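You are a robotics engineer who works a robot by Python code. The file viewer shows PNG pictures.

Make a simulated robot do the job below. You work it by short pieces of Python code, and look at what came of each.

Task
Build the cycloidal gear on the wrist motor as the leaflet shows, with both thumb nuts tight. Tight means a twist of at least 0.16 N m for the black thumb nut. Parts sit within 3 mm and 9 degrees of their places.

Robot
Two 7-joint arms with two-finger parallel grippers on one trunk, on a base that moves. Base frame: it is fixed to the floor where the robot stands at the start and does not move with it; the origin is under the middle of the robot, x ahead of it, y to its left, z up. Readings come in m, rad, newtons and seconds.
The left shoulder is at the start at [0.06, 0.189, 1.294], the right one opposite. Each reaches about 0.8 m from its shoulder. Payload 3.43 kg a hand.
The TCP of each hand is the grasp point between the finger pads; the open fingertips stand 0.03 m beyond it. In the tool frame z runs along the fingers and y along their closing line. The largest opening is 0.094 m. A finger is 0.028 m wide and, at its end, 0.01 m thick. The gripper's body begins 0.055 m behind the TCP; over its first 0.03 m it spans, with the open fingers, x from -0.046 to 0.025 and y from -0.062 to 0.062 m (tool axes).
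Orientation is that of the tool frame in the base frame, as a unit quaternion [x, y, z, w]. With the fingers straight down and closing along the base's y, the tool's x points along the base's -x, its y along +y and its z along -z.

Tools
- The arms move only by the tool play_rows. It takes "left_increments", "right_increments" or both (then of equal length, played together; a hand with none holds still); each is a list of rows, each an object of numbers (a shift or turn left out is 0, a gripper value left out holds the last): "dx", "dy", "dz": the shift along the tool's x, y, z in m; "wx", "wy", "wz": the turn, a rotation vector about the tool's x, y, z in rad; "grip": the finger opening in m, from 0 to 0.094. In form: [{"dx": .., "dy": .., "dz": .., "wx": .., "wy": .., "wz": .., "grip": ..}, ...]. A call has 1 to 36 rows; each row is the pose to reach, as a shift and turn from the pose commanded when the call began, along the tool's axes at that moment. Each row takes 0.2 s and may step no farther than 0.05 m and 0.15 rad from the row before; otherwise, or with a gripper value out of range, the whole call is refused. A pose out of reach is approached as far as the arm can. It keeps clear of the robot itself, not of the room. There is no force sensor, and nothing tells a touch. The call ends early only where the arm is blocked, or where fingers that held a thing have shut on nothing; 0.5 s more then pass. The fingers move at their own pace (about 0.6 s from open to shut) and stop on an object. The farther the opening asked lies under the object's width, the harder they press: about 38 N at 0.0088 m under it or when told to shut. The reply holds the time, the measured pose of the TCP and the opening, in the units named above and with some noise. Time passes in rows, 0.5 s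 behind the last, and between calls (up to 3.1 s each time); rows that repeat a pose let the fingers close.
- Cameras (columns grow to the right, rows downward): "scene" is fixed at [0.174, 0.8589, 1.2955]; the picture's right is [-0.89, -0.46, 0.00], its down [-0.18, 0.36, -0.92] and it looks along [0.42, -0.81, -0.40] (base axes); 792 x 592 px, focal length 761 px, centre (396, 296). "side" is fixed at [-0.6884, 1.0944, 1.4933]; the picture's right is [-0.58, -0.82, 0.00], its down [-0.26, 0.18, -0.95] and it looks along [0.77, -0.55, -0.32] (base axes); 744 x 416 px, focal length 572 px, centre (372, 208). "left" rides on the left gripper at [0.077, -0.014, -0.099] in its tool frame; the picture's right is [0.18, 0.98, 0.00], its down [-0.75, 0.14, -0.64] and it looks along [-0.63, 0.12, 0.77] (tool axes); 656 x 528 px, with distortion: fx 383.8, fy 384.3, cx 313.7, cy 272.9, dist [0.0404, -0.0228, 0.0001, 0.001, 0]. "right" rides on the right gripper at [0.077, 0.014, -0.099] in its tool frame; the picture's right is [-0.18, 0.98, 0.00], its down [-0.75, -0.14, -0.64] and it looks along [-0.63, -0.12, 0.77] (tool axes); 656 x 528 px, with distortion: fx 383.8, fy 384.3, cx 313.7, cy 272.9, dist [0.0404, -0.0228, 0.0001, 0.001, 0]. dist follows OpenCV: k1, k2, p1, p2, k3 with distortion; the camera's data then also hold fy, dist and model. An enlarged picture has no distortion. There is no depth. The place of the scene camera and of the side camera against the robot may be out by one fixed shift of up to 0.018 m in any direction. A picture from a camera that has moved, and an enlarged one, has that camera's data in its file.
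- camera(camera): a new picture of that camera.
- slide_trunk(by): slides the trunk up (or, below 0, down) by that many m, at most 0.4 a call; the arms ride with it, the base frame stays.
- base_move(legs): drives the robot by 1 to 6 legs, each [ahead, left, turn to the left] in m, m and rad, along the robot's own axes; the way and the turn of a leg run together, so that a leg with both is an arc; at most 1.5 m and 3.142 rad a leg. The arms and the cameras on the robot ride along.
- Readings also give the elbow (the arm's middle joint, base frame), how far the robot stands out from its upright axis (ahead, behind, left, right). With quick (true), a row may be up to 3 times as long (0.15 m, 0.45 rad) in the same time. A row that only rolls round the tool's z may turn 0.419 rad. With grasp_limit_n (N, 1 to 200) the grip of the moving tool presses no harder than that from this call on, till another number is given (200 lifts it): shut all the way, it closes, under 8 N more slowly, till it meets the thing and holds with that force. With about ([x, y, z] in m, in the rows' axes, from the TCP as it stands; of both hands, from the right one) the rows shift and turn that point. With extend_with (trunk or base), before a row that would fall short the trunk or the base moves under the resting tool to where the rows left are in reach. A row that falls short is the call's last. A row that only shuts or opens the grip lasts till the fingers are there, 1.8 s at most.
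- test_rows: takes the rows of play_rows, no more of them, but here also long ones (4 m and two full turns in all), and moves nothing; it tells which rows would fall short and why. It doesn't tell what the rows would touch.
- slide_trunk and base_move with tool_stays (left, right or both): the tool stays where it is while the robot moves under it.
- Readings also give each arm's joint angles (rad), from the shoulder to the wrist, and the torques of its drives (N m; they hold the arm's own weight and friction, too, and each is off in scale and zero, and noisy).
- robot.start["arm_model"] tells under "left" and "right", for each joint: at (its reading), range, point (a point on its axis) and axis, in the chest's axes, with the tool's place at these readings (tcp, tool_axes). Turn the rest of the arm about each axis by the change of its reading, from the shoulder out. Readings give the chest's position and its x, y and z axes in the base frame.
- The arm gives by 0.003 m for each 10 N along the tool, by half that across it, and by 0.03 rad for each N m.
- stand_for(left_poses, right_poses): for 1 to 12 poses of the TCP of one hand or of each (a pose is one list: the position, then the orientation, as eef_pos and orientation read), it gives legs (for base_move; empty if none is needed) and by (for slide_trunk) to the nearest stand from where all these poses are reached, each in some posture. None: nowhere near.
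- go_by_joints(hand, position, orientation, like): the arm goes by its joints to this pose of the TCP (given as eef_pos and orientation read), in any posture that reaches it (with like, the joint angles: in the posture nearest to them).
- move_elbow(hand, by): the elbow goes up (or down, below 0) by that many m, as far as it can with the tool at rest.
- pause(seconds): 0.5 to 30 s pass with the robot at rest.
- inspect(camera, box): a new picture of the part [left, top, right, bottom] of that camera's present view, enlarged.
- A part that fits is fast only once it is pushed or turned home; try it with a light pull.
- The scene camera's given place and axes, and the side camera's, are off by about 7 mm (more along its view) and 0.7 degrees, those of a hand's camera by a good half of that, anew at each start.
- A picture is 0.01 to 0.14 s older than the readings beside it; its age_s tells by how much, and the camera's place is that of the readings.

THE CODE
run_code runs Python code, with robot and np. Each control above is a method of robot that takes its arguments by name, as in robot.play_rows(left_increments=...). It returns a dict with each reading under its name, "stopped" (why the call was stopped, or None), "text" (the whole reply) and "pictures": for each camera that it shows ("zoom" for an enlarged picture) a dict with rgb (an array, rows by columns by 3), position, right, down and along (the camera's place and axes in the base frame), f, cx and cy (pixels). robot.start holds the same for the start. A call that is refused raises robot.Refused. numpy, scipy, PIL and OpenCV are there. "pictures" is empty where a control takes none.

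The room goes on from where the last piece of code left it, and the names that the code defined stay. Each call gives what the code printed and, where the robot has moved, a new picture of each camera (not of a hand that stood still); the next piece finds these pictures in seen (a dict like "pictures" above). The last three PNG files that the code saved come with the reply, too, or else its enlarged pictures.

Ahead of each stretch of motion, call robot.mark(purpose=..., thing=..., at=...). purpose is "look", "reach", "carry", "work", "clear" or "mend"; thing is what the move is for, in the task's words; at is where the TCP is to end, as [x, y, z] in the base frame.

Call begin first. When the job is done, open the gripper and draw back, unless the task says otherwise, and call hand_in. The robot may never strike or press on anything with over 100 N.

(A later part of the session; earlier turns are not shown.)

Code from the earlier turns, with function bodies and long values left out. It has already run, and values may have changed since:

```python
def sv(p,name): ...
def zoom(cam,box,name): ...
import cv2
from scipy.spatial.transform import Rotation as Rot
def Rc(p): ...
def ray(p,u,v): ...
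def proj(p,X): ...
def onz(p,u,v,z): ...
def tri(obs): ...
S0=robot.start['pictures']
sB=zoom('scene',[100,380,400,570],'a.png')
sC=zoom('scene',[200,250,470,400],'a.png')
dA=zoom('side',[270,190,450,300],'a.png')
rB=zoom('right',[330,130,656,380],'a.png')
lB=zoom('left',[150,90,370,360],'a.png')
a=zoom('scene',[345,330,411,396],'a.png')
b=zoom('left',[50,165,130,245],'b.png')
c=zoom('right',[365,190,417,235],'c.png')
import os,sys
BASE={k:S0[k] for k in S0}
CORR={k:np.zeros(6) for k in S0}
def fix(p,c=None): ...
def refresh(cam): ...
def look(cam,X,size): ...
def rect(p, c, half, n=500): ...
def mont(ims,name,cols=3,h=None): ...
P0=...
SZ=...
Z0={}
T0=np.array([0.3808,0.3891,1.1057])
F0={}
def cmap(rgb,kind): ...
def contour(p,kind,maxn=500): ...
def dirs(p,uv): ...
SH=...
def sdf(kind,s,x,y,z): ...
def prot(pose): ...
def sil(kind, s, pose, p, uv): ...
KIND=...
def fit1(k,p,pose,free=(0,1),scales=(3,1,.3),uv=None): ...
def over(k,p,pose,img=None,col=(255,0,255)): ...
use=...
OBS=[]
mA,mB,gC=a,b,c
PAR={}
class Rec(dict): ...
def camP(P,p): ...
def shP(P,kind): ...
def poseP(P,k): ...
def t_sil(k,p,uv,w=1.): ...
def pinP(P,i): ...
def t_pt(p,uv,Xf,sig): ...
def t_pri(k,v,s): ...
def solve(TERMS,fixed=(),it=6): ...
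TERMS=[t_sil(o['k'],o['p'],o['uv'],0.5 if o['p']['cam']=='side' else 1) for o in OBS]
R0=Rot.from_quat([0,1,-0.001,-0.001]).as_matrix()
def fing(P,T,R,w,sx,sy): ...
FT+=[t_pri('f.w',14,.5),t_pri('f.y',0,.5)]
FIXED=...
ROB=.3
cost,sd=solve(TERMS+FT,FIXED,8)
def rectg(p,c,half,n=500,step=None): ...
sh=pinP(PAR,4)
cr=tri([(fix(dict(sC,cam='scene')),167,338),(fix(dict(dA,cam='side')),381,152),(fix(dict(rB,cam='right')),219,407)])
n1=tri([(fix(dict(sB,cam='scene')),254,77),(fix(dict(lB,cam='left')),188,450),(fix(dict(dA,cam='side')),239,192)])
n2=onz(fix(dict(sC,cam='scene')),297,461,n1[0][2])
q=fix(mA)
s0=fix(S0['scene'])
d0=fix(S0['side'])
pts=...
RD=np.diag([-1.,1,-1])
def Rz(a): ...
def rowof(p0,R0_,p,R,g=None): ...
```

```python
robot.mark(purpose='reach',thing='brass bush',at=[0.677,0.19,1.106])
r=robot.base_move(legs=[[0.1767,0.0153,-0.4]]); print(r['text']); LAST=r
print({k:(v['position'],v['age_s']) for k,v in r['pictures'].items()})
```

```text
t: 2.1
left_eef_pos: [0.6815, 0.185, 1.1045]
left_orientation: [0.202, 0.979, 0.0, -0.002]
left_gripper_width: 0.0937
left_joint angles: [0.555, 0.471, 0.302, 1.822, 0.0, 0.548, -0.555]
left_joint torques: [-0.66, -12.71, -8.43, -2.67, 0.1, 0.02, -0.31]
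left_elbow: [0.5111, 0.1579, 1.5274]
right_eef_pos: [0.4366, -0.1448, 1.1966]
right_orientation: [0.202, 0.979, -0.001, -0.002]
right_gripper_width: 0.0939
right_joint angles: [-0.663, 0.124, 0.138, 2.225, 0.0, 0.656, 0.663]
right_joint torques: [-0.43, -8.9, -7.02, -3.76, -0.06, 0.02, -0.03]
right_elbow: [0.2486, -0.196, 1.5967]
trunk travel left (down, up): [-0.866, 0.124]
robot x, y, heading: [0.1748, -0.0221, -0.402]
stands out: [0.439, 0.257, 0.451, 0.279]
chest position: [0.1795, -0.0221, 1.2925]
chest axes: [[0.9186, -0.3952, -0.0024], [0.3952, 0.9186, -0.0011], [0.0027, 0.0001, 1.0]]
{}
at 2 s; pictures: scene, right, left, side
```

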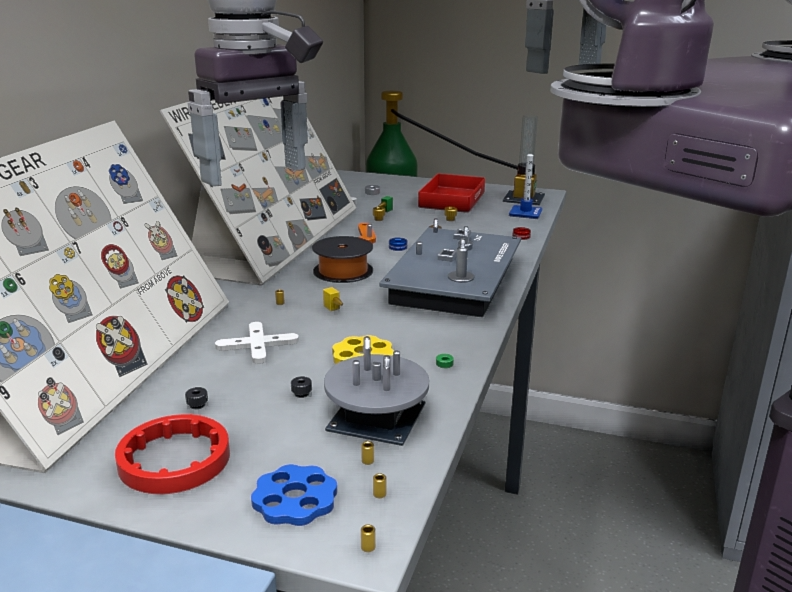

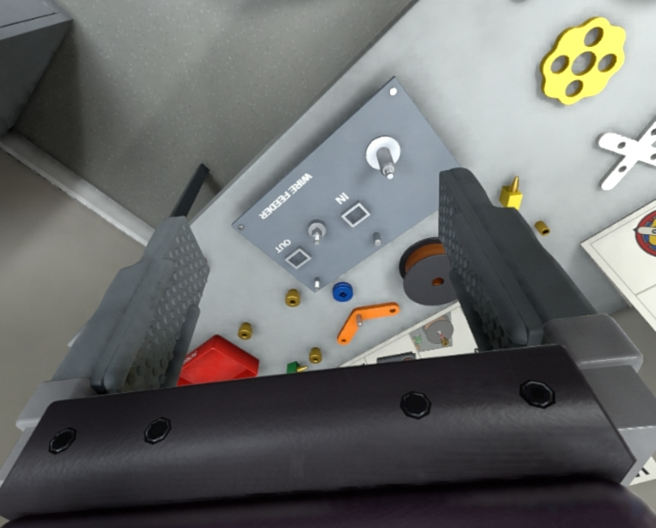

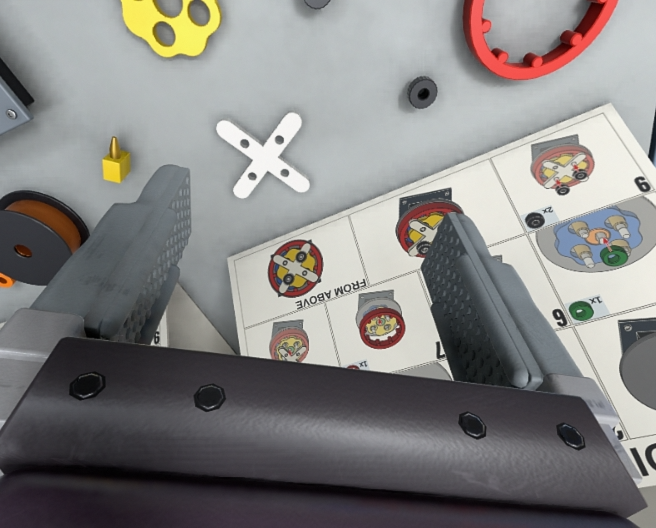

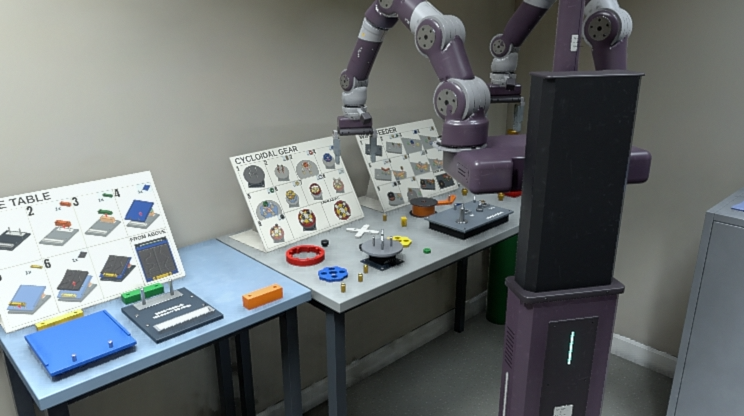

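```python
for cam in BASE: refresh(cam)
print({k:(v['position'],v['age_s']) for k,v in BASE.items()}, seen['left']['position'])
Z1={}
for k in ('b4','yellow','ring'): P0[k]=poseP(PAR,k)[:3]
P0['cross']=cr[0];P0['nut1']=n1[0];P0['nut2']=n2
for k,cam in [('yellow','left'),('ring','left'),('cross','left'),('nut1','left'),('nut2','left'),('yellow','right'),('b4','right'),('cross','right')]:
    Z1[k,cam]=look(cam,P0[k],SZ[k])
T1=np.array(LAST['left_eef_pos']); R1=Rot.from_quat(LAST['left_orientation']).as_matrix()
F1=look('scene',T1+[0,0,-0.02],0.08)
l1=zoom('left',[255,228,340,310],'x.png'); l2=zoom('left',[530,190,656,320],'x.png'); l3=zoom('left',[345,280,420,360],'x.png'); l4=zoom('left',[510,130,620,235],'x.png')
mont([l['rgb'][::-1,::-1] for l in (l1,l2,l3,l4)],'a.png',2)
s1=zoom('scene',[340,160,500,280],'x.png'); s2=zoom('right',[170,260,370,390],'x.png')
mont([F1,s1,s2,Z1['cross','left']],'b.png',2); os.remove('x.png')
```

```text
{'scene': (array([0.174 , 0.8589, 1.2955]), 0.092), 'right': (array([ 0.3712, -0.1019,  1.2955]), 0.121), 'left': (array([0.6058, 0.201 , 1.205 ]), 0.091), 'side': (array([-0.6884,  1.0944,  1.4933]), 0.106)} [0.6058 0.201  1.205 ]
at 2 s; pictures: a.png, b.png
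```

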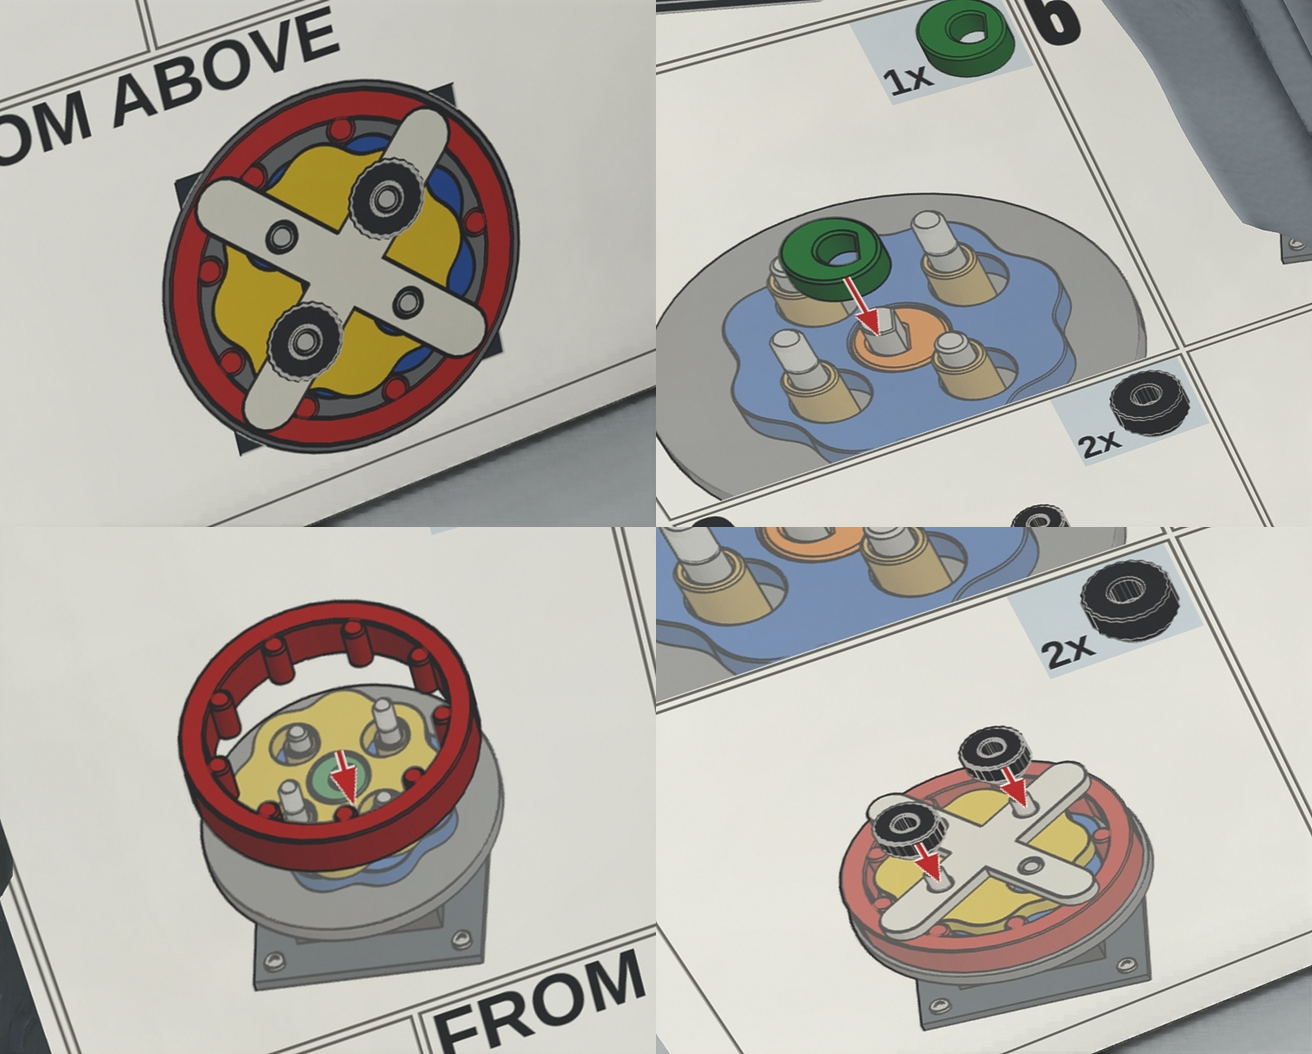

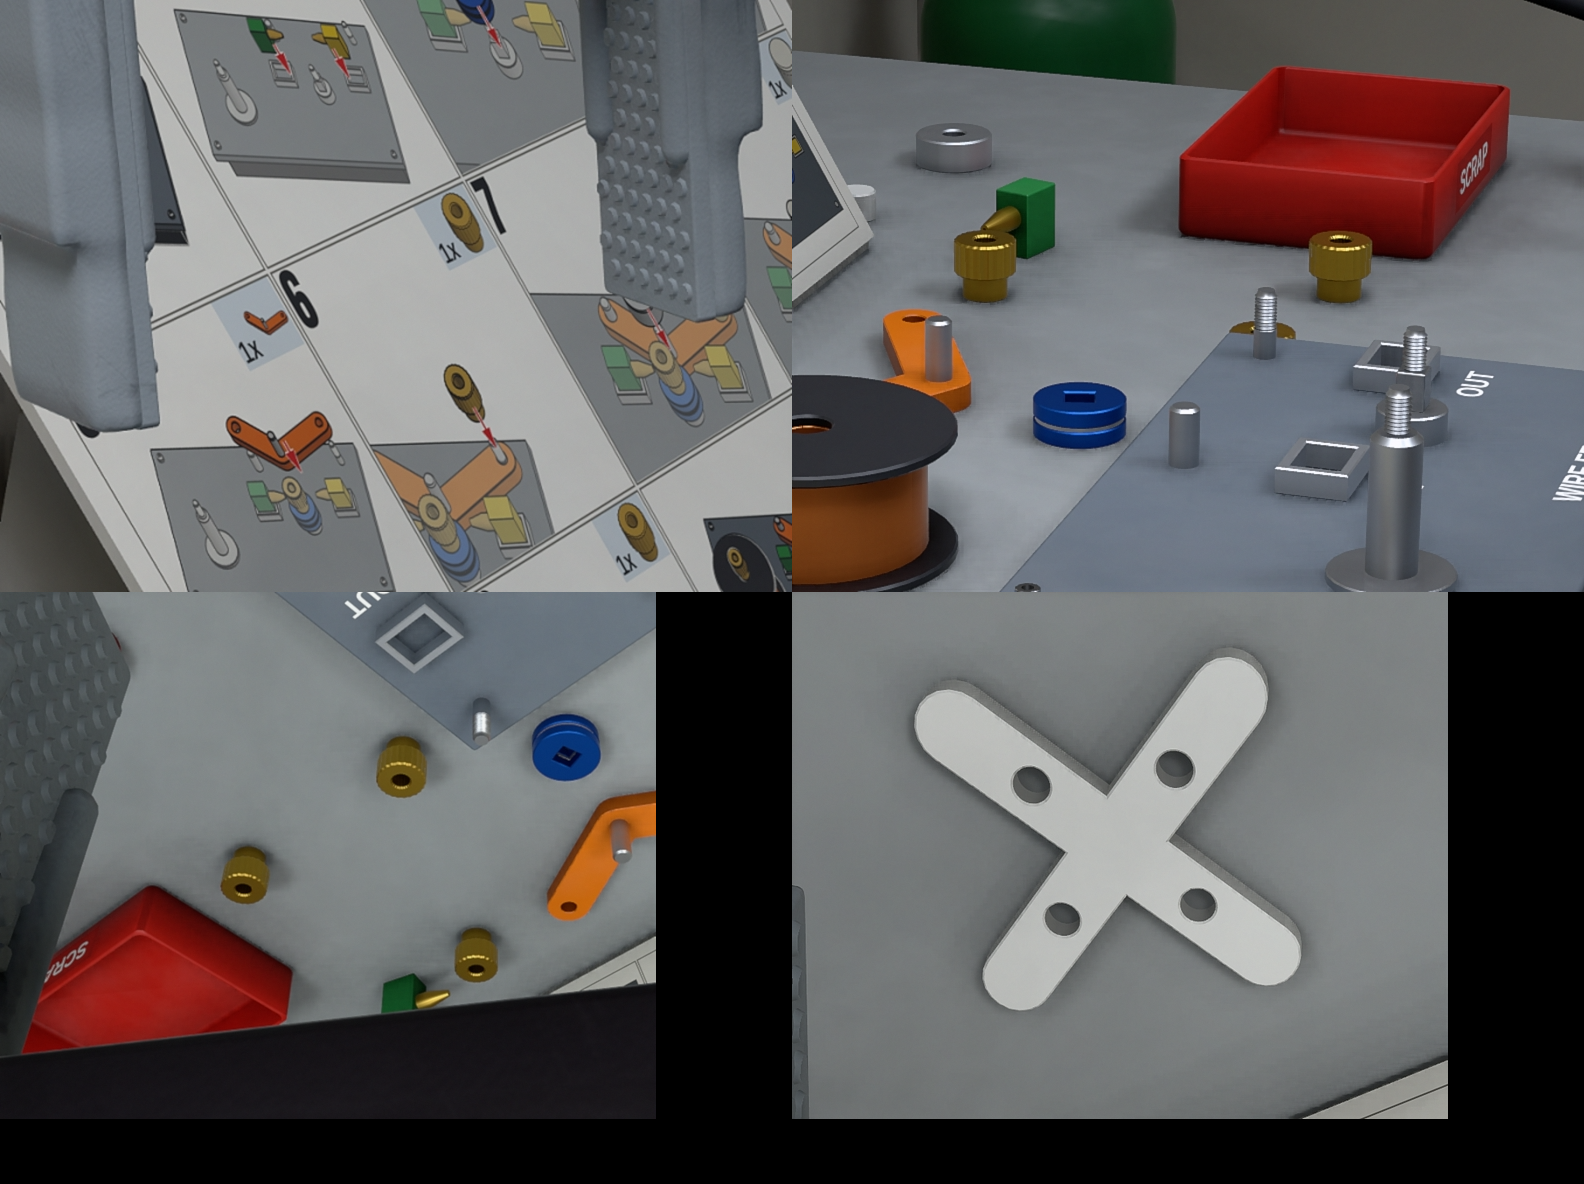

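```python
ST=[dict(T=T0,R=R0,cam=S0['left'],r=robot.start),dict(T=T1,R=R1,cam=BASE['left'],r=LAST)]
def orth(R): U,_,Vt=np.linalg.svd(R); return U@Vt
def upd_h():
    global hR,ht
    hR=orth(sum(s['R'].T@Rc(s['cam']) for s in ST)); ht=np.mean([(orth(Rc(s['cam']))@hR.T).T@(s['cam']['position']-s['T']) for s in ST],0)
def tool(i=-1,P=None):
    p=ST[i]['cam']; i=i%len(ST)
    p=fix(p,np.array([P[f'n.{i}.{j}'] for j in range(6)])*1e-3 if P is not None else np.zeros(6))
    R=Rc(p)@hR.T; return p['position']-R@ht,R
upd_h(); print(hR,ht)
NSIG=(0.3,1.0)
def add_station(i):
    for j in range(6):
        if f'n.{i}.{j}' not in PAR:
            PAR[f'n.{i}.{j}']=0.; TERMS.append(lambda P,k=f'n.{i}.{j}',j=j: np.array([P[k]/NSIG[j//3]]))
add_station(0);add_station(1)
for p in [mB,F0['Lm'],F0['Lp']]+[v for (k,cam),v in Z0.items() if cam=='left']: p['st']=0
for (k,cam),v in Z1.items():
    if cam=='left': v['st']=1
FT=[t_pt(p,np.array(uv),lambda P,sx=sx,sy=sy,i=i:fing(P,*tool(i,P),0.094,sx,sy),s) for p,i,uv,sx,sy,s in [(F0['Lm'],0,(348,128),1,-1,.2),(F0['Lm'],0,(353,364),-1,-1,.2),(F0['Lp'],0,(357,128),1,1,.2),(F0['Lp'],0,(257,347),-1,1,.2),(F0['Sm'],0,(212,438),-1,-1,.3),(F0['Sm'],0,(446,480),1,-1,.3),(F0['D'],0,(453,306),-1,-1,.8),(F0['D'],0,(500,320),1,-1,.8),(F1,1,(605,291),-1,-1,.4),(F1,1,(698,322),1,-1,.4)]]+[t_pri('f.w',14,.5),t_pri('f.y',0,.5)]
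SH['cross'].update(h=8.,L=53.,w=9.); SH['nut'].update(h=18.,hb=6.,ro=12.)
for kind in('cross','nut'):
    for n,v in SH[kind].items(): PAR[f's.{kind}.{n}']=v
for k in('cross','nut1','nut2'): PAR[k+'.x'],PAR[k+'.y'],PAR[k+'.a']=P0[k][0]*1e3,P0[k][1]*1e3,(655. if k=='cross' else 0.)
def add_obs(k,p,w=1.,scales=(3,1,.3)):
    p0=poseP(PAR,k); pose,u,e=fit1(k,p,p0,free=(0,1,3) if KIND[k] in('blue','yellow','ring') else (0,1),scales=scales)
    print(k,p['cam'],((pose-p0)*1e3).round(1),len(u),round(e,2))
    if len(u)>40: TERMS.append(t_sil(k,p,u[::max(1,len(u)//120)],w))
    return over(k,p,pose)
ims=[add_obs(k,Z1[k,cam]) for k,cam in Z1 if k not in('cross','nut2')]+[add_obs(k,Z0[k,cam],.6) for k,cam in [('nut1','scene'),('nut1','left'),('nut2','scene')]]
def holeP(P,i,k='cross'):
    t=P[k+'.a']*1e-3+i*np.pi/2; return np.array([P[k+'.x']+P['m.R']*np.cos(t),P[k+'.y']+P['m.R']*np.sin(t),P['tz']+P['s.cross.h']])*1e-3
for p,uvs in [(Z1['cross','left'],[(1198-792,905-592),(1175-792,768.5-592),(1031.5-792,784.5-592),(1062-792,919-592)]),(Z0['cross','scene'],[(255,899-592),(375,940-592),(483,879-592),(364,839.5-592)])]:
    for i,uv in enumerate(uvs): TERMS.append(t_pt(p,np.array(uv)+.5,lambda P,i=i:holeP(P,i),0.25))
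FIXED|={'s.nut.rb'}
def ba(it=4,show=('m.x','m.y','m.a','m.zs','m.zp','tz')):
    cost,sd=solve(TERMS+FT,FIXED,it); print('cost',round(cost,1),' '.join(f'{k}={PAR[k]:.2f}({sd.get(k,0):.2f})' for k in show)); print('left',CORR['left']*1e3,'scene',CORR['scene']*1e3); return sd
sd=ba(9,('m.x','m.y','m.a','m.zs','m.zp','tz','b4.x','b4.y','s.cross.h','s.nut.h','s.nut.hb','s.nut.ro','cross.a','m.R'))
print([[round(PAR[f'n.{i}.{j}'],2) for j in range(6)] for i in range(2)])
mont(ims,'a.png',4,h=330)
```

```text
[[ 0.1845 -0.753  -0.6316]
 [ 0.9828  0.1419  0.1179]
 [ 0.0008 -0.6425  0.7663]] [ 0.0759 -0.0153 -0.0999]
yellow left [-2.   0.5  0.  -1.7] 1438 0.08
ring left [-1.6 -0.1  0.  -1.8] 1251 0.05
nut1 left [-0.  -0.5  0.   0. ] 530 0.23
yellow right [-2.7  0.7  0.  -0.7] 2566 0.06
b4 right [-2.6  0.7  0.   0. ] 391 0.09
nut1 scene [-3.8  4.1  0.   0. ] 330 0.32
nut1 left [ 2.3 -0.8  0.   0. ] 268 0.28
nut2 scene [ 1.2 -1.7  0.   0. ] 305 0.34
cost 288.1 m.x=521.60(0.33) m.y=203.50(0.34) m.a=-633.23(3.51) m.zs=910.45(0.39) m.zp=898.59(0.40) tz=820.13(0.37) b4.x=794.60(0.35) b4.y=-4.57(0.31) s.cross.h=8.32(0.21) s.nut.h=18.03(0.23) s.nut.hb=5.41(0.48) s.nut.ro=12.29(0.07) cross.a=674.01(4.05) m.R=24.39(0.07)
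left [ 0.3984 -3.9799  0.1556  4.7849 -0.9776  0.8104] scene [-0.0155 -1.6873 14.4316 -2.9453 12.8865 -1.0276]
[[np.float64(-0.0), np.float64(0.11), np.float64(0.11), np.float64(-0.43), np.float64(-0.22), np.float64(0.56)], [np.float64(0.11), np.float64(-0.06), np.float64(-0.15), np.float64(0.51), np.float64(0.4), np.float64(-0.22)]]
at 2 s; pictures: a.png
```

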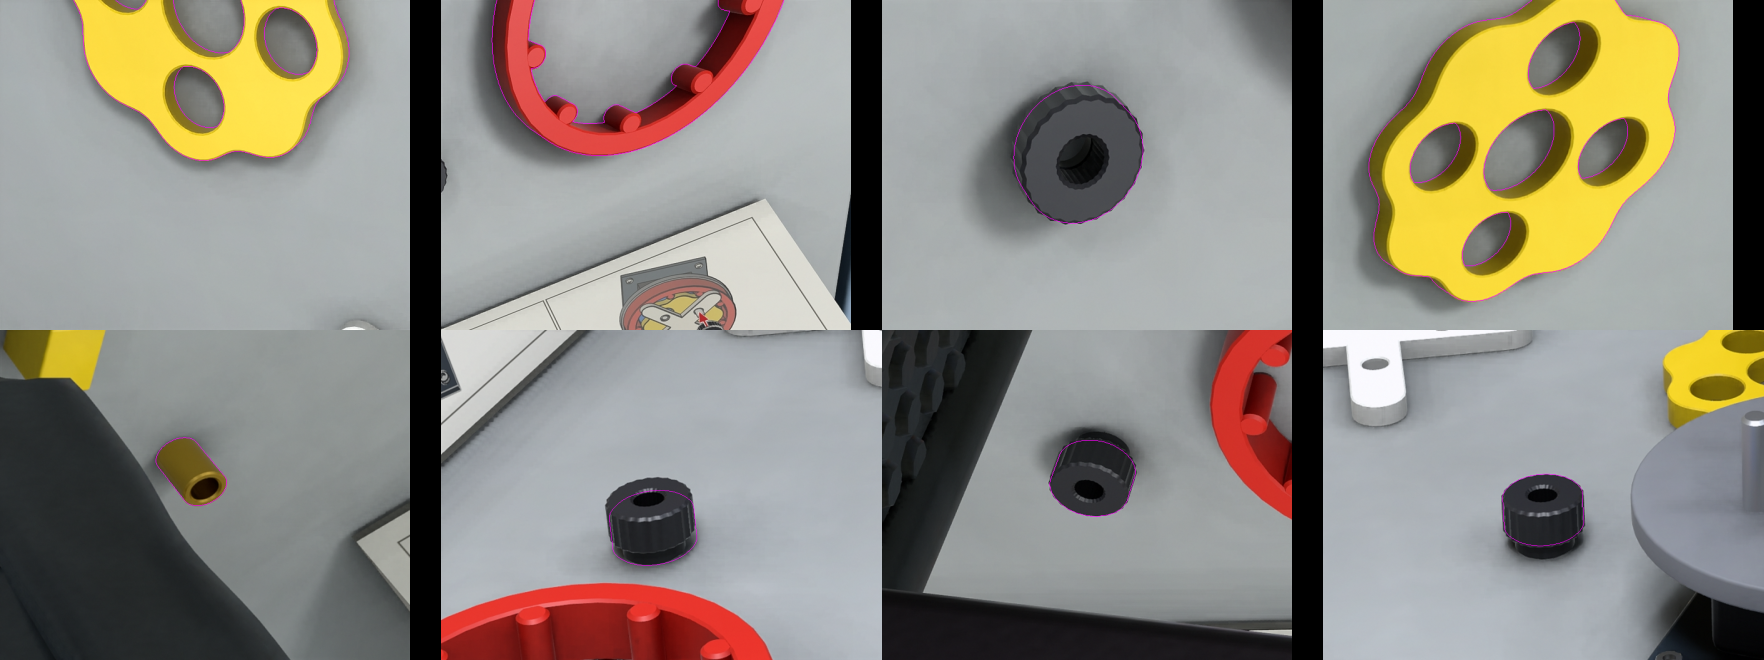

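```python
def uses(f):
    R=Rec(PAR); R.used=set(); f(R); return R.used
TERMS=[f for f in TERMS if not({'nut1.x','nut2.x'}&uses(f))]
sd=ba(4,('m.x','m.y','tz','b4.x','b4.y'))
def yawof(R): M=R@RD; return np.arctan2(M[1,0]-M[0,1],M[0,0]+M[1,1])
def tiltof(R): return Rot.from_matrix(R@RD@Rz(-yawof(R))).as_rotvec()[:2]
def Rof(s): return Rot.from_rotvec([s[4],s[5],0]).as_matrix()@Rz(s[3])@RD
def state(i=-1,near=None):
    p,R=tool(i); y=yawof(R)
    if near is not None: y=near+(y-near+np.pi)%(2*np.pi)-np.pi
    return np.r_[p,y,tiltof(R)]
CMD=state()
def plan(wps,v=0.2,w=0.7,acc=0.35,rad=0.03,vend=None):
    W=[CMD.copy()]+[np.r_[np.array(x,float),np.zeros(6-len(x))] for x in wps]
    pts=[W[0]]
    for i in range(1,len(W)-1):
        a_,b_,c_=W[i-1],W[i],W[i+1]; la=np.linalg.norm((a_-b_)[:3])+1e-9; lc=np.linalg.norm((c_-b_)[:3])+1e-9
        rr=rad[i-1] if hasattr(rad,'__len__') else rad
        A=b_+(a_-b_)*min(rr/la,1. if i==1 else .5); C=b_+(c_-b_)*min(rr/lc,1. if i==len(W)-2 else .5)
        pts+=[(1-t)**2*A+2*t*(1-t)*b_+t*t*C for t in np.linspace(0,1,15)]
    pts=np.array(pts+[W[-1]]); d=np.diff(pts,axis=0)
    s=np.r_[0,np.cumsum(np.maximum(np.linalg.norm(d[:,:3],axis=1),np.linalg.norm(d[:,3:],axis=1)*v/w)+1e-9)]; L=s[-1]
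    ta=min(v/acc,np.sqrt(L/acc)); vm=acc*ta; T=L/vm+ta; n=max(1,int(np.ceil(T/0.2))); t=np.arange(1,n+1)/n*T
    ss=np.where(t<ta,.5*acc*t*t,np.where(t>T-ta,L-.5*acc*(T-t)**2,vm*(t-ta/2)))
    return np.stack([np.interp(ss,s,pts[:,j]) for j in range(6)],1)
def play(S,grips=None,sync=True,quiet=False,**kw):
    global CMD,LAST
    S=list(S); grips=grips or {}
    for c0 in range(0,len(S),36):
        rows=[rowof(CMD[:3],Rof(CMD),s[:3],Rof(s),grips.get(c0+i)) for i,s in enumerate(S[c0:c0+36])]
        r=robot.play_rows(left_increments=rows,**kw); CMD=np.array(S[c0:c0+36][-1]); LAST=r
        if r['stopped']: print('STOPPED',r['stopped'],r['text']); break
    note_station(r,quiet)
    if sync: CMD=state(near=CMD[3])
    if r['stopped']: raise RuntimeError('stopped')
    return r
def note_station(r,quiet=False):
    refresh('left'); ST.append(dict(T=np.array(r['left_eef_pos']),R=Rot.from_quat(r['left_orientation']).as_matrix(),cam=BASE['left'],r={k:v for k,v in r.items() if k!='pictures'},cmd=CMD.copy()))
    s=state(near=CMD[3])
    if not quiet: print(f"st{len(ST)-1} t={r['t']} at",(s[:3]*1e3).round(1),f"yaw {np.degrees(s[3]):.2f} err",((s-CMD)*1e3).round(1),'eef-cam',((ST[-1]['T']-s[:3])*1e3).round(1),'w',r['left_gripper_width'],'\n   q',r['left_joint angles'],'tau',r['left_joint torques'],'chest z',r['chest position'][2])
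def go(wps,grip=None,gat=0,sync=True,kw={},**pk):
    S=plan(wps,**pk); return play(S,{int(gat*len(S)):grip} if grip is not None else None,sync,**kw)
def hand(X,size):
    p=look('left',X,size); p['st']=len(ST)-1; add_station(len(ST)-1); return p
D=np.radians
X=poseP(PAR,'b4')[:3]; TZ=PAR['tz']*1e-3
robot.mark(purpose='reach',thing='brass bush',at=[X[0],X[1],TZ+0.037])
go([[X[0],X[1],0.93,D(-24)],[X[0],X[1],0.885,D(-24)]],grip=0.03,gat=0.2,rad=0.04)
h=hand(X-[0,0,.008],0.05); s=look('scene',X+[0,0,.01],.07)
mont([add_obs('b4',h),s],'a.png',2)
```

```text
cost 225.5 m.x=521.61(0.33) m.y=203.52(0.34) tz=820.14(0.37) b4.x=794.62(0.36) b4.y=-4.57(0.31)
left [ 0.3929 -4.0013  0.1479  4.6768 -0.9617  0.8451] scene [-0.0365 -1.6837 14.437  -2.9321 12.8939 -1.0099]
st2 t=5.3 at [793.7  -3.6 884.5] yaw -23.82 err [-0.9  0.9 -0.5  3.1 -1.4  0.2] eef-cam [-0.  -0.6  1.1] w 0.03 
   q [0.14, 1.391, 0.168, 0.951, 0.002, 0.63, -0.15] tau [-0.93, -17.46, -9.21, -3.0, 0.09, 0.06, -0.29] chest z 1.2944
b4 left [0. 0. 0. 0.] 0 9
at 5 s; pictures: scene, left, side, a.png
```

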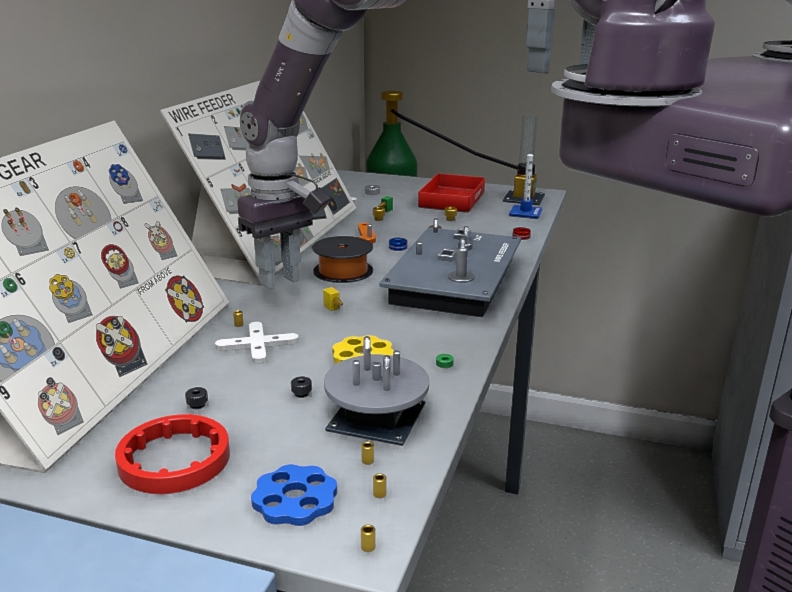

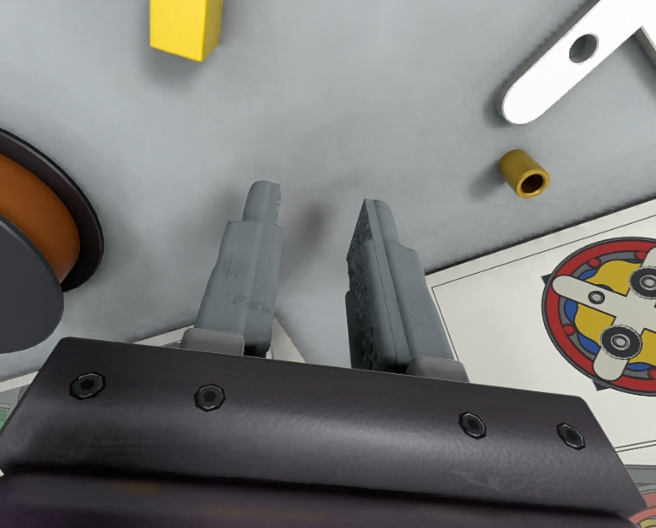

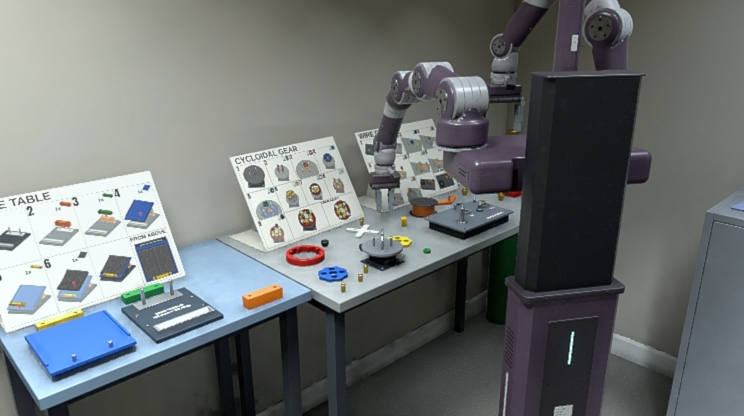

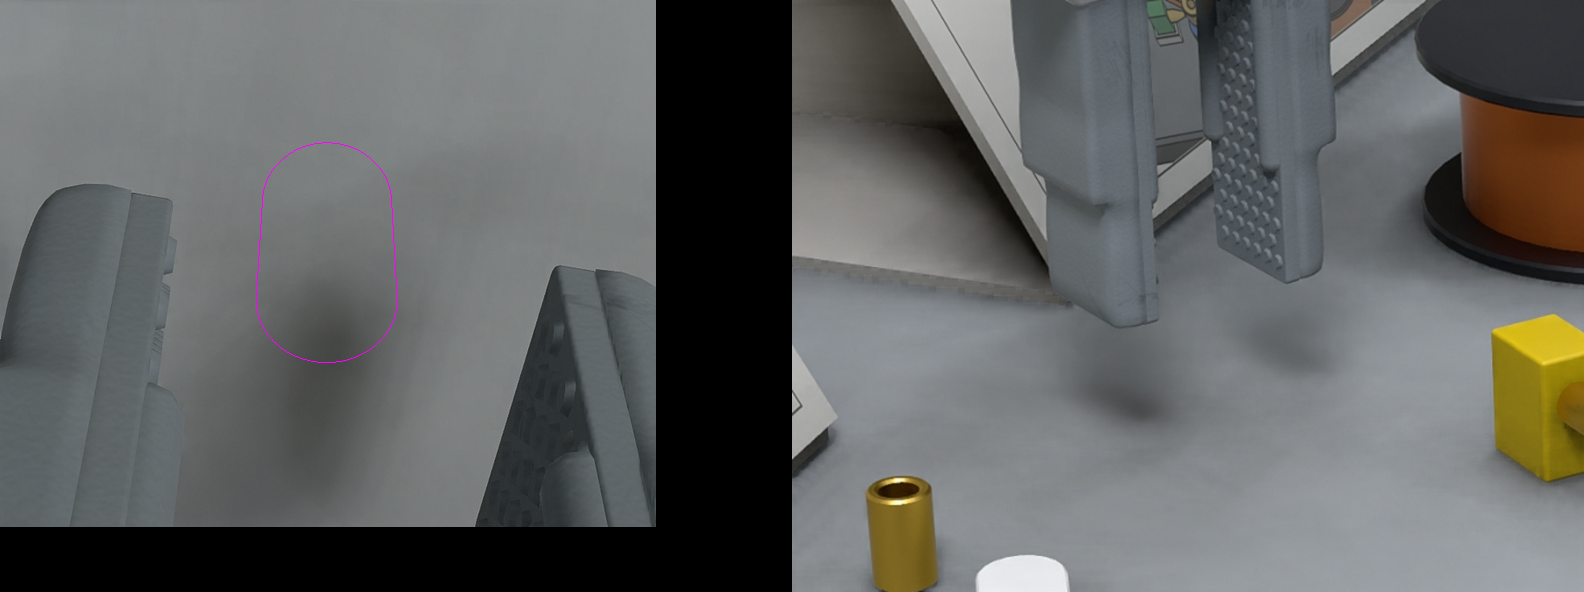

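```python
refresh('scene')
Xn,e=tri([(fix(BASE['left']),533,184),(fix(s),900-792,490)]); print(Xn,e)
KIND['b5']='bush'; PAR['b5.x'],PAR['b5.y'],PAR['b5.a']=Xn[0]*1e3,Xn[1]*1e3,0.; FIXED.add('b5.a')
h2=hand(Xn-[0,0,.01],0.05); s2=look('scene',Xn,.07)
ims=[add_obs('b5',h2),add_obs('b5',s2)]
FT+=[t_pt(p,np.array(uv),lambda P,sx=sx,sy=sy,i=i:fing(P,*tool(i,P),0.030,sx,sy),sg) for p,i,uv,sx,sy,sg in [(h,2,(174,198),1,-1,.2),(h,2,(554,264),1,1,.2),(s,2,(1217-792,245),-1,-1,.4),(s,2,(1287-792,283),1,-1,.4)]]
print([f(PAR).round(1) for f in FT[-4:]])
upd_h(); sd=ba(6,('m.x','m.y','tz','b5.x','b5.y','f.y','f.w')); print([f(PAR).round(1) for f in FT[-4:]])
print('leaflet edge',onz(fix(BASE['left']),656,199,TZ),onz(fix(BASE['left']),427,272,TZ))
s0=fix(S0['scene']); d0=fix(S0['side']); print('leaflet',onz(s0,44,470,TZ),onz(s0,229,304,TZ),tri([(s0,114,121),(d0,331,136)]))
df=np.abs(cv2.GaussianBlur(BASE['scene']['rgb'],(0,0),1).astype(int)-cv2.GaussianBlur(S0['scene']['rgb'],(0,0),1)).clip(0,85).astype(np.uint8)*3
mont(ims+[df],'a.png',2)
```

```text
[0.8047 0.0822 0.84  ] [0.0002, 0.0002]
b5 left [-0.1 -0.4  0.   0. ] 868 0.06
b5 scene [-0.8  1.3  0.   0. ] 315 0.06
[array([-0.2,  0.8]), array([-0. ,  0.3]), array([-1.4,  1.5]), array([-1.9,  1.8])]
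cost 283.8 m.x=522.04(0.29) m.y=203.33(0.30) tz=820.00(0.27) b5.x=804.98(0.30) b5.y=82.43(0.29) f.y=0.54(0.11) f.w=13.70(0.09)
left [ 0.224  -3.7665 -0.0494  4.2334 -1.0298  1.3367] scene [-0.61   -2.0415 14.1295 -3.215  13.2676 -0.5051]
[array([-0.4,  0.7]), array([-0.2, -0.1]), array([-0.7,  0.4]), array([-1. ,  0.7])]
leaflet edge [0.8391 0.1476 0.8201] [0.8597 0.043  0.8201]
leaflet [0.7759 0.4399 0.8201] [0.8624 0.0309 0.8201] (array([0.9905, 0.0813, 1.0888]), [0.0008, 0.0008])
at 5 s; pictures: a.png
```

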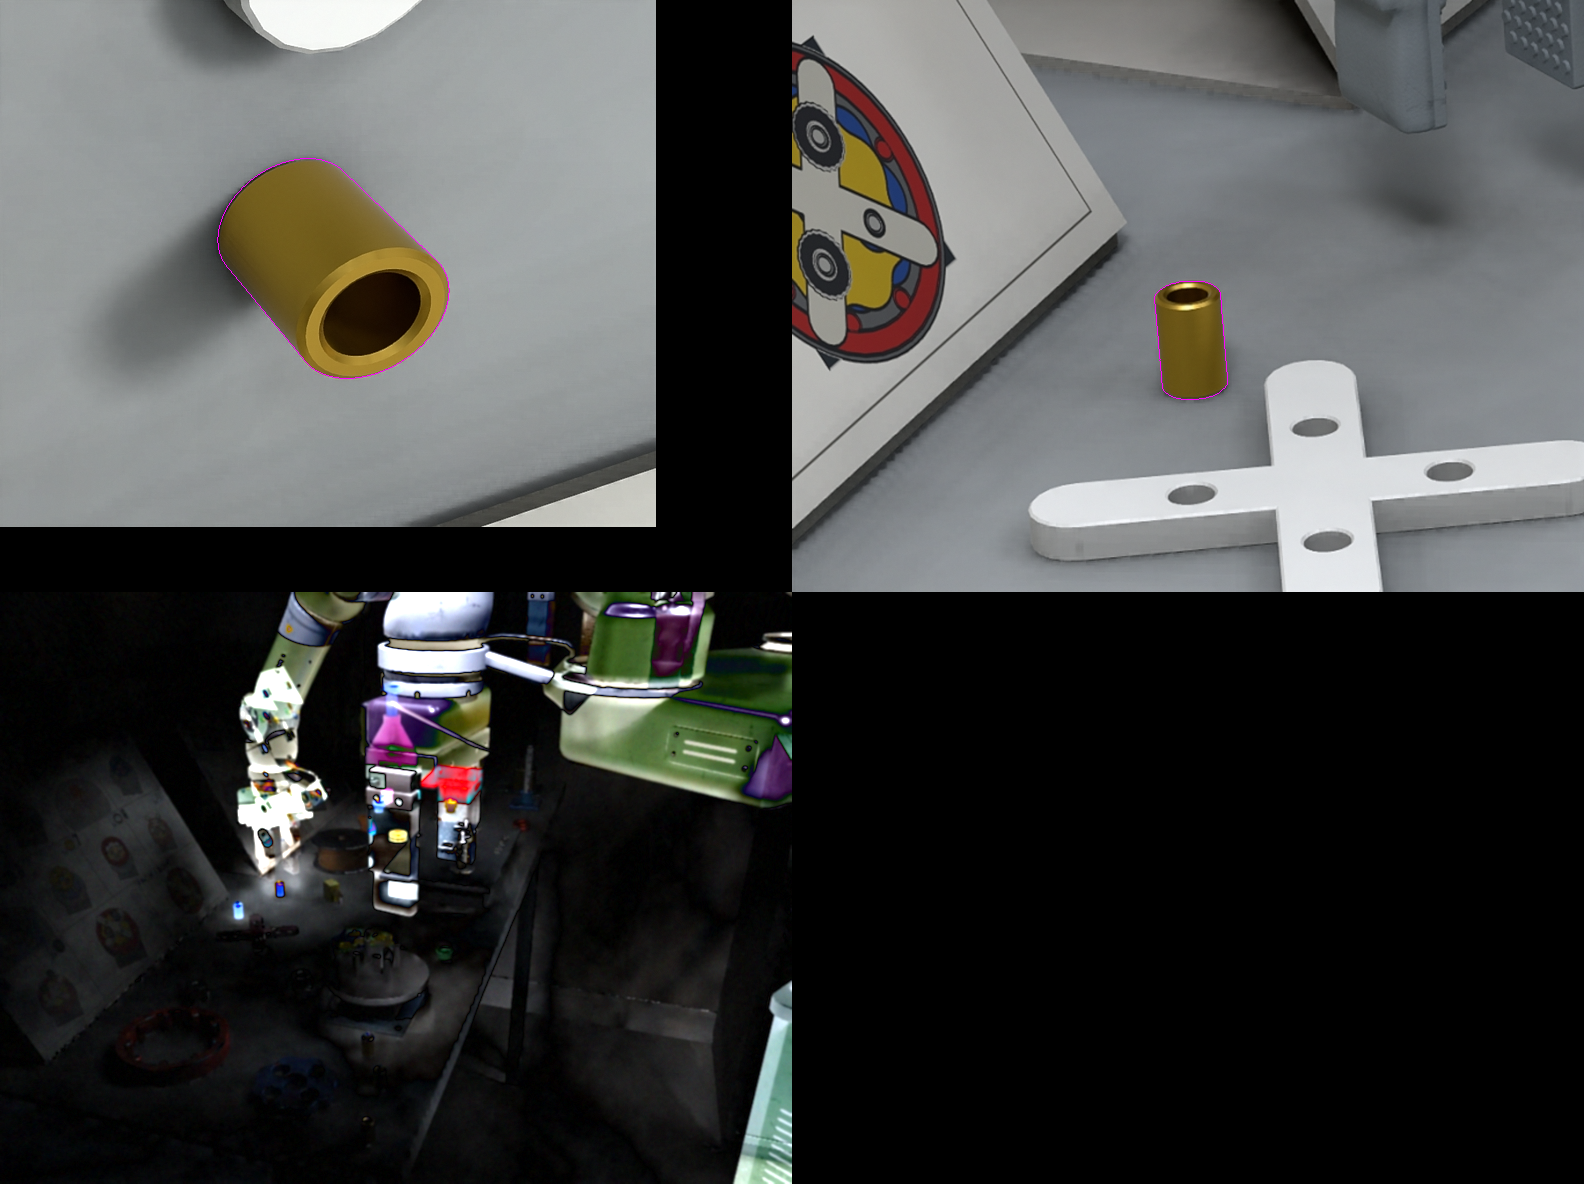

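```python
X=poseP(PAR,'b5')[:3]; TZ=0.820
robot.mark(purpose='reach',thing='brass bush',at=[X[0],X[1],TZ+0.037])
go([[X[0],X[1],0.885,D(-10)],[X[0],X[1],TZ+0.037,D(-10)]],rad=0.014,v=0.15,acc=0.25)
def intool(X,i=-1):
    p,R=tool(i); return R.T@(np.array(X[:3])-p)*1e3
h=hand(X-[0,0,.008],0.05); s=look('scene',X+[0,0,.0],.07)
pose,u,e=fit1('b5',h,poseP(PAR,'b5')); print(pose,len(u),e,intool(pose))
mont([over('b5',h,pose),s],'a.png',2)
```

```text
st3 t=7.0 at [805.   81.1 859. ] yaw -10.29 err [ 0.  -1.4  2.  -5.   4.4 -1.1] eef-cam [ 0.5  0.6 -0.4] w 0.03 
   q [0.307, 1.466, 0.166, 0.89, -0.007, 0.616, -0.077] tau [-0.67, -17.56, -9.02, -2.74, 0.0, 0.01, -0.24] chest z 1.2944
[0.8048 0.0828 0.8408 0.    ] 800 0.16842449012944272 [ 0.5692  1.5403 18.1779]
at 7 s; pictures: scene, left, side, a.png
```

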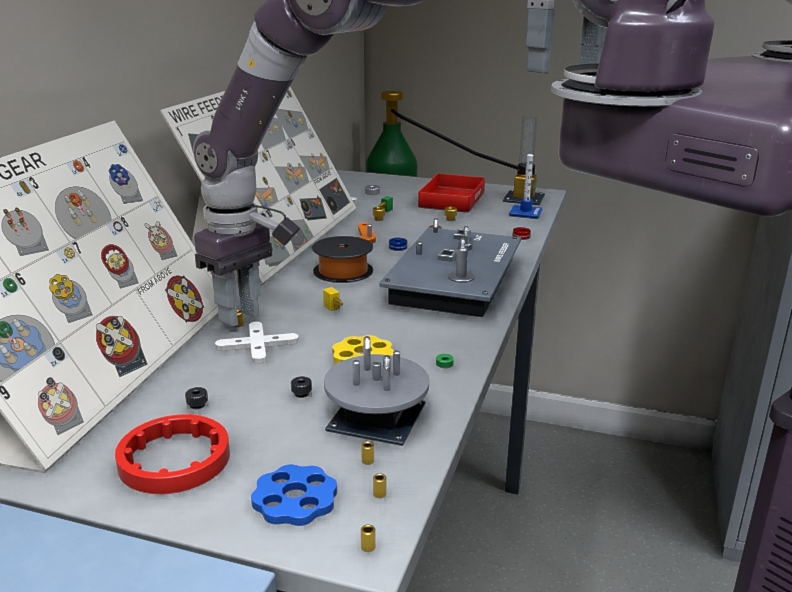

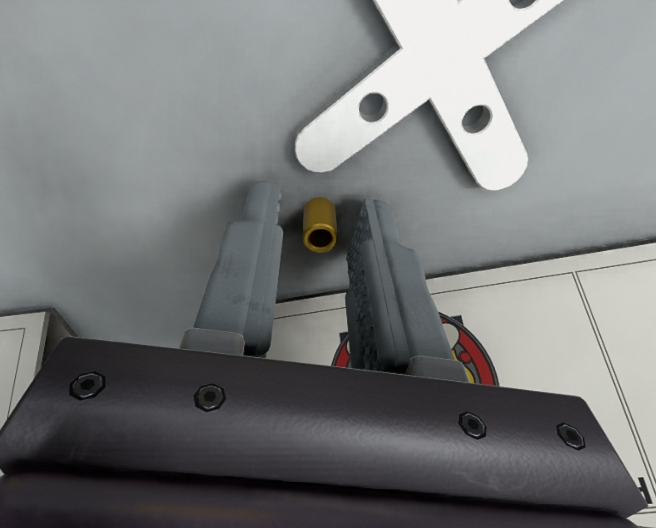

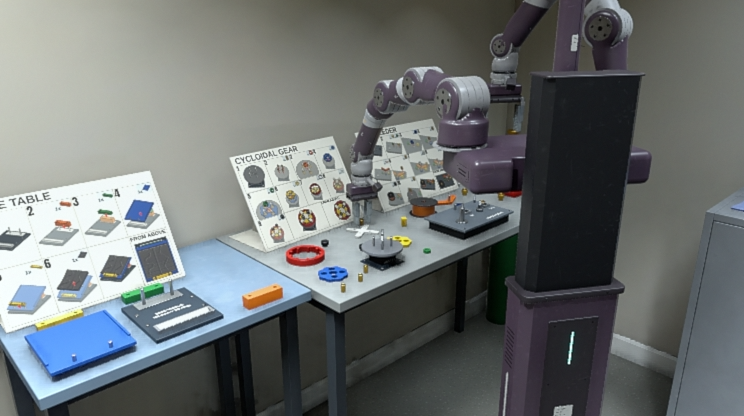

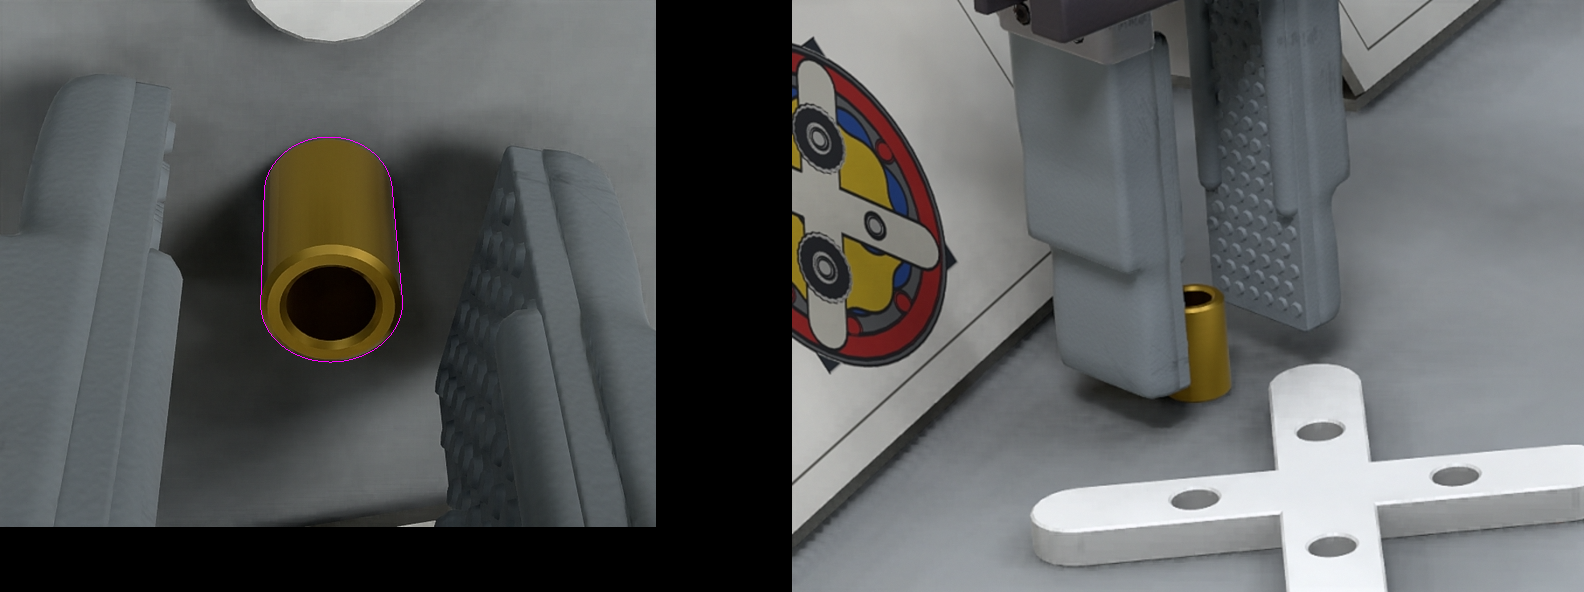

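```python
NSIG=(0.5,1.5)
add_obs('b5',h)
def state(i=-1,near=None):
    p,R=tool(i); p=(p+ST[i]['T'])/2; R=orth(R+ST[i]['R']); y=yawof(R)
    if near is not None: y=near+(y-near+np.pi)%(2*np.pi)-np.pi
    return np.r_[p,y,tiltof(R)]
def play(S,grips=None,sync=True,quiet=False,**kw):
    global CMD,LAST
    S=list(S); grips=grips or {}
    for c0 in range(0,len(S),36):
        rows=[rowof(CMD[:3],Rof(CMD),s[:3],Rof(s),grips.get(c0+i)) for i,s in enumerate(S[c0:c0+36])]
        r=robot.play_rows(left_increments=rows,**kw); CMD=np.array(S[c0:c0+36][-1]); LAST=r
        if r['stopped']: print('STOPPED',r['stopped'],r['text']); break
    note_station(r,quiet)
    if sync: CMD=CMD+0.25*(state(near=CMD[3])-CMD)
    if r['stopped']: raise RuntimeError('stopped')
    return r
CMD=(ST[-1]['cmd']+state(near=CMD[3]))/2
g=CMD.copy(); g[:3]+=Rof(CMD)@np.array([0,0.0014,0.001])
play([g,g],{1:0.0},sync=False,grasp_limit_n=20)
h=hand(X-[0,0,.008],0.05); pose,u,e=fit1('b5',h,poseP(PAR,'b5')); print(len(u),e,intool(pose)); im0=over('b5',h,pose)
assert 0.009<LAST['left_gripper_width']<0.015
P=pinP(PAR,0); tgt=[P[0],P[1],P[2]+0.038+0.008]
robot.mark(purpose='carry',thing='brass bush',at=[P[0],P[1],0.908])
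go([[CMD[0],CMD[1],0.90,CMD[3]],[0.72,0.11,0.975,D(-18)],[P[0],P[1],0.975,D(-36)],tgt+[D(-36)]],rad=[0.03,0.05,0.018])
h=hand(P+[0,0,.005],0.06); s=look('scene',P+[0,0,.0],.07)
mont([im0,h,s],'a.png',2)
```

```text
b5 left [-0.2  0.3  0.   0. ] 800 0.17
st4 t=9.0 at [805.2  82.9 857.7] yaw -10.36 err [-0.2 -0.4  0.8 -3.1 -2.1 -0.4] eef-cam [ 0.4 -0.5  0.8] w 0.0117 
   q [0.312, 1.47, 0.166, 0.887, 0.0, 0.616, -0.087] tau [-0.33, -17.41, -9.54, -3.25, 0.16, 0.11, -0.32] chest z 1.2944
648 0.4400425937604706 [ 0.9421 -0.5886 16.1451]
st5 t=12.1 at [542.8 188.8 958.6] yaw -35.94 err [ 1.1 -0.   2.2  1.1 -2.3 -2.8] eef-cam [-0.2 -0.6  0.2] w 0.0116 
   q [0.653, 0.476, 0.85, 1.918, -0.021, -0.106, -0.853] tau [-0.99, -9.67, -6.42, 0.14, 0.07, -0.04, -0.22] chest z 1.2913
at 12 s; pictures: scene, left, side, a.png
```

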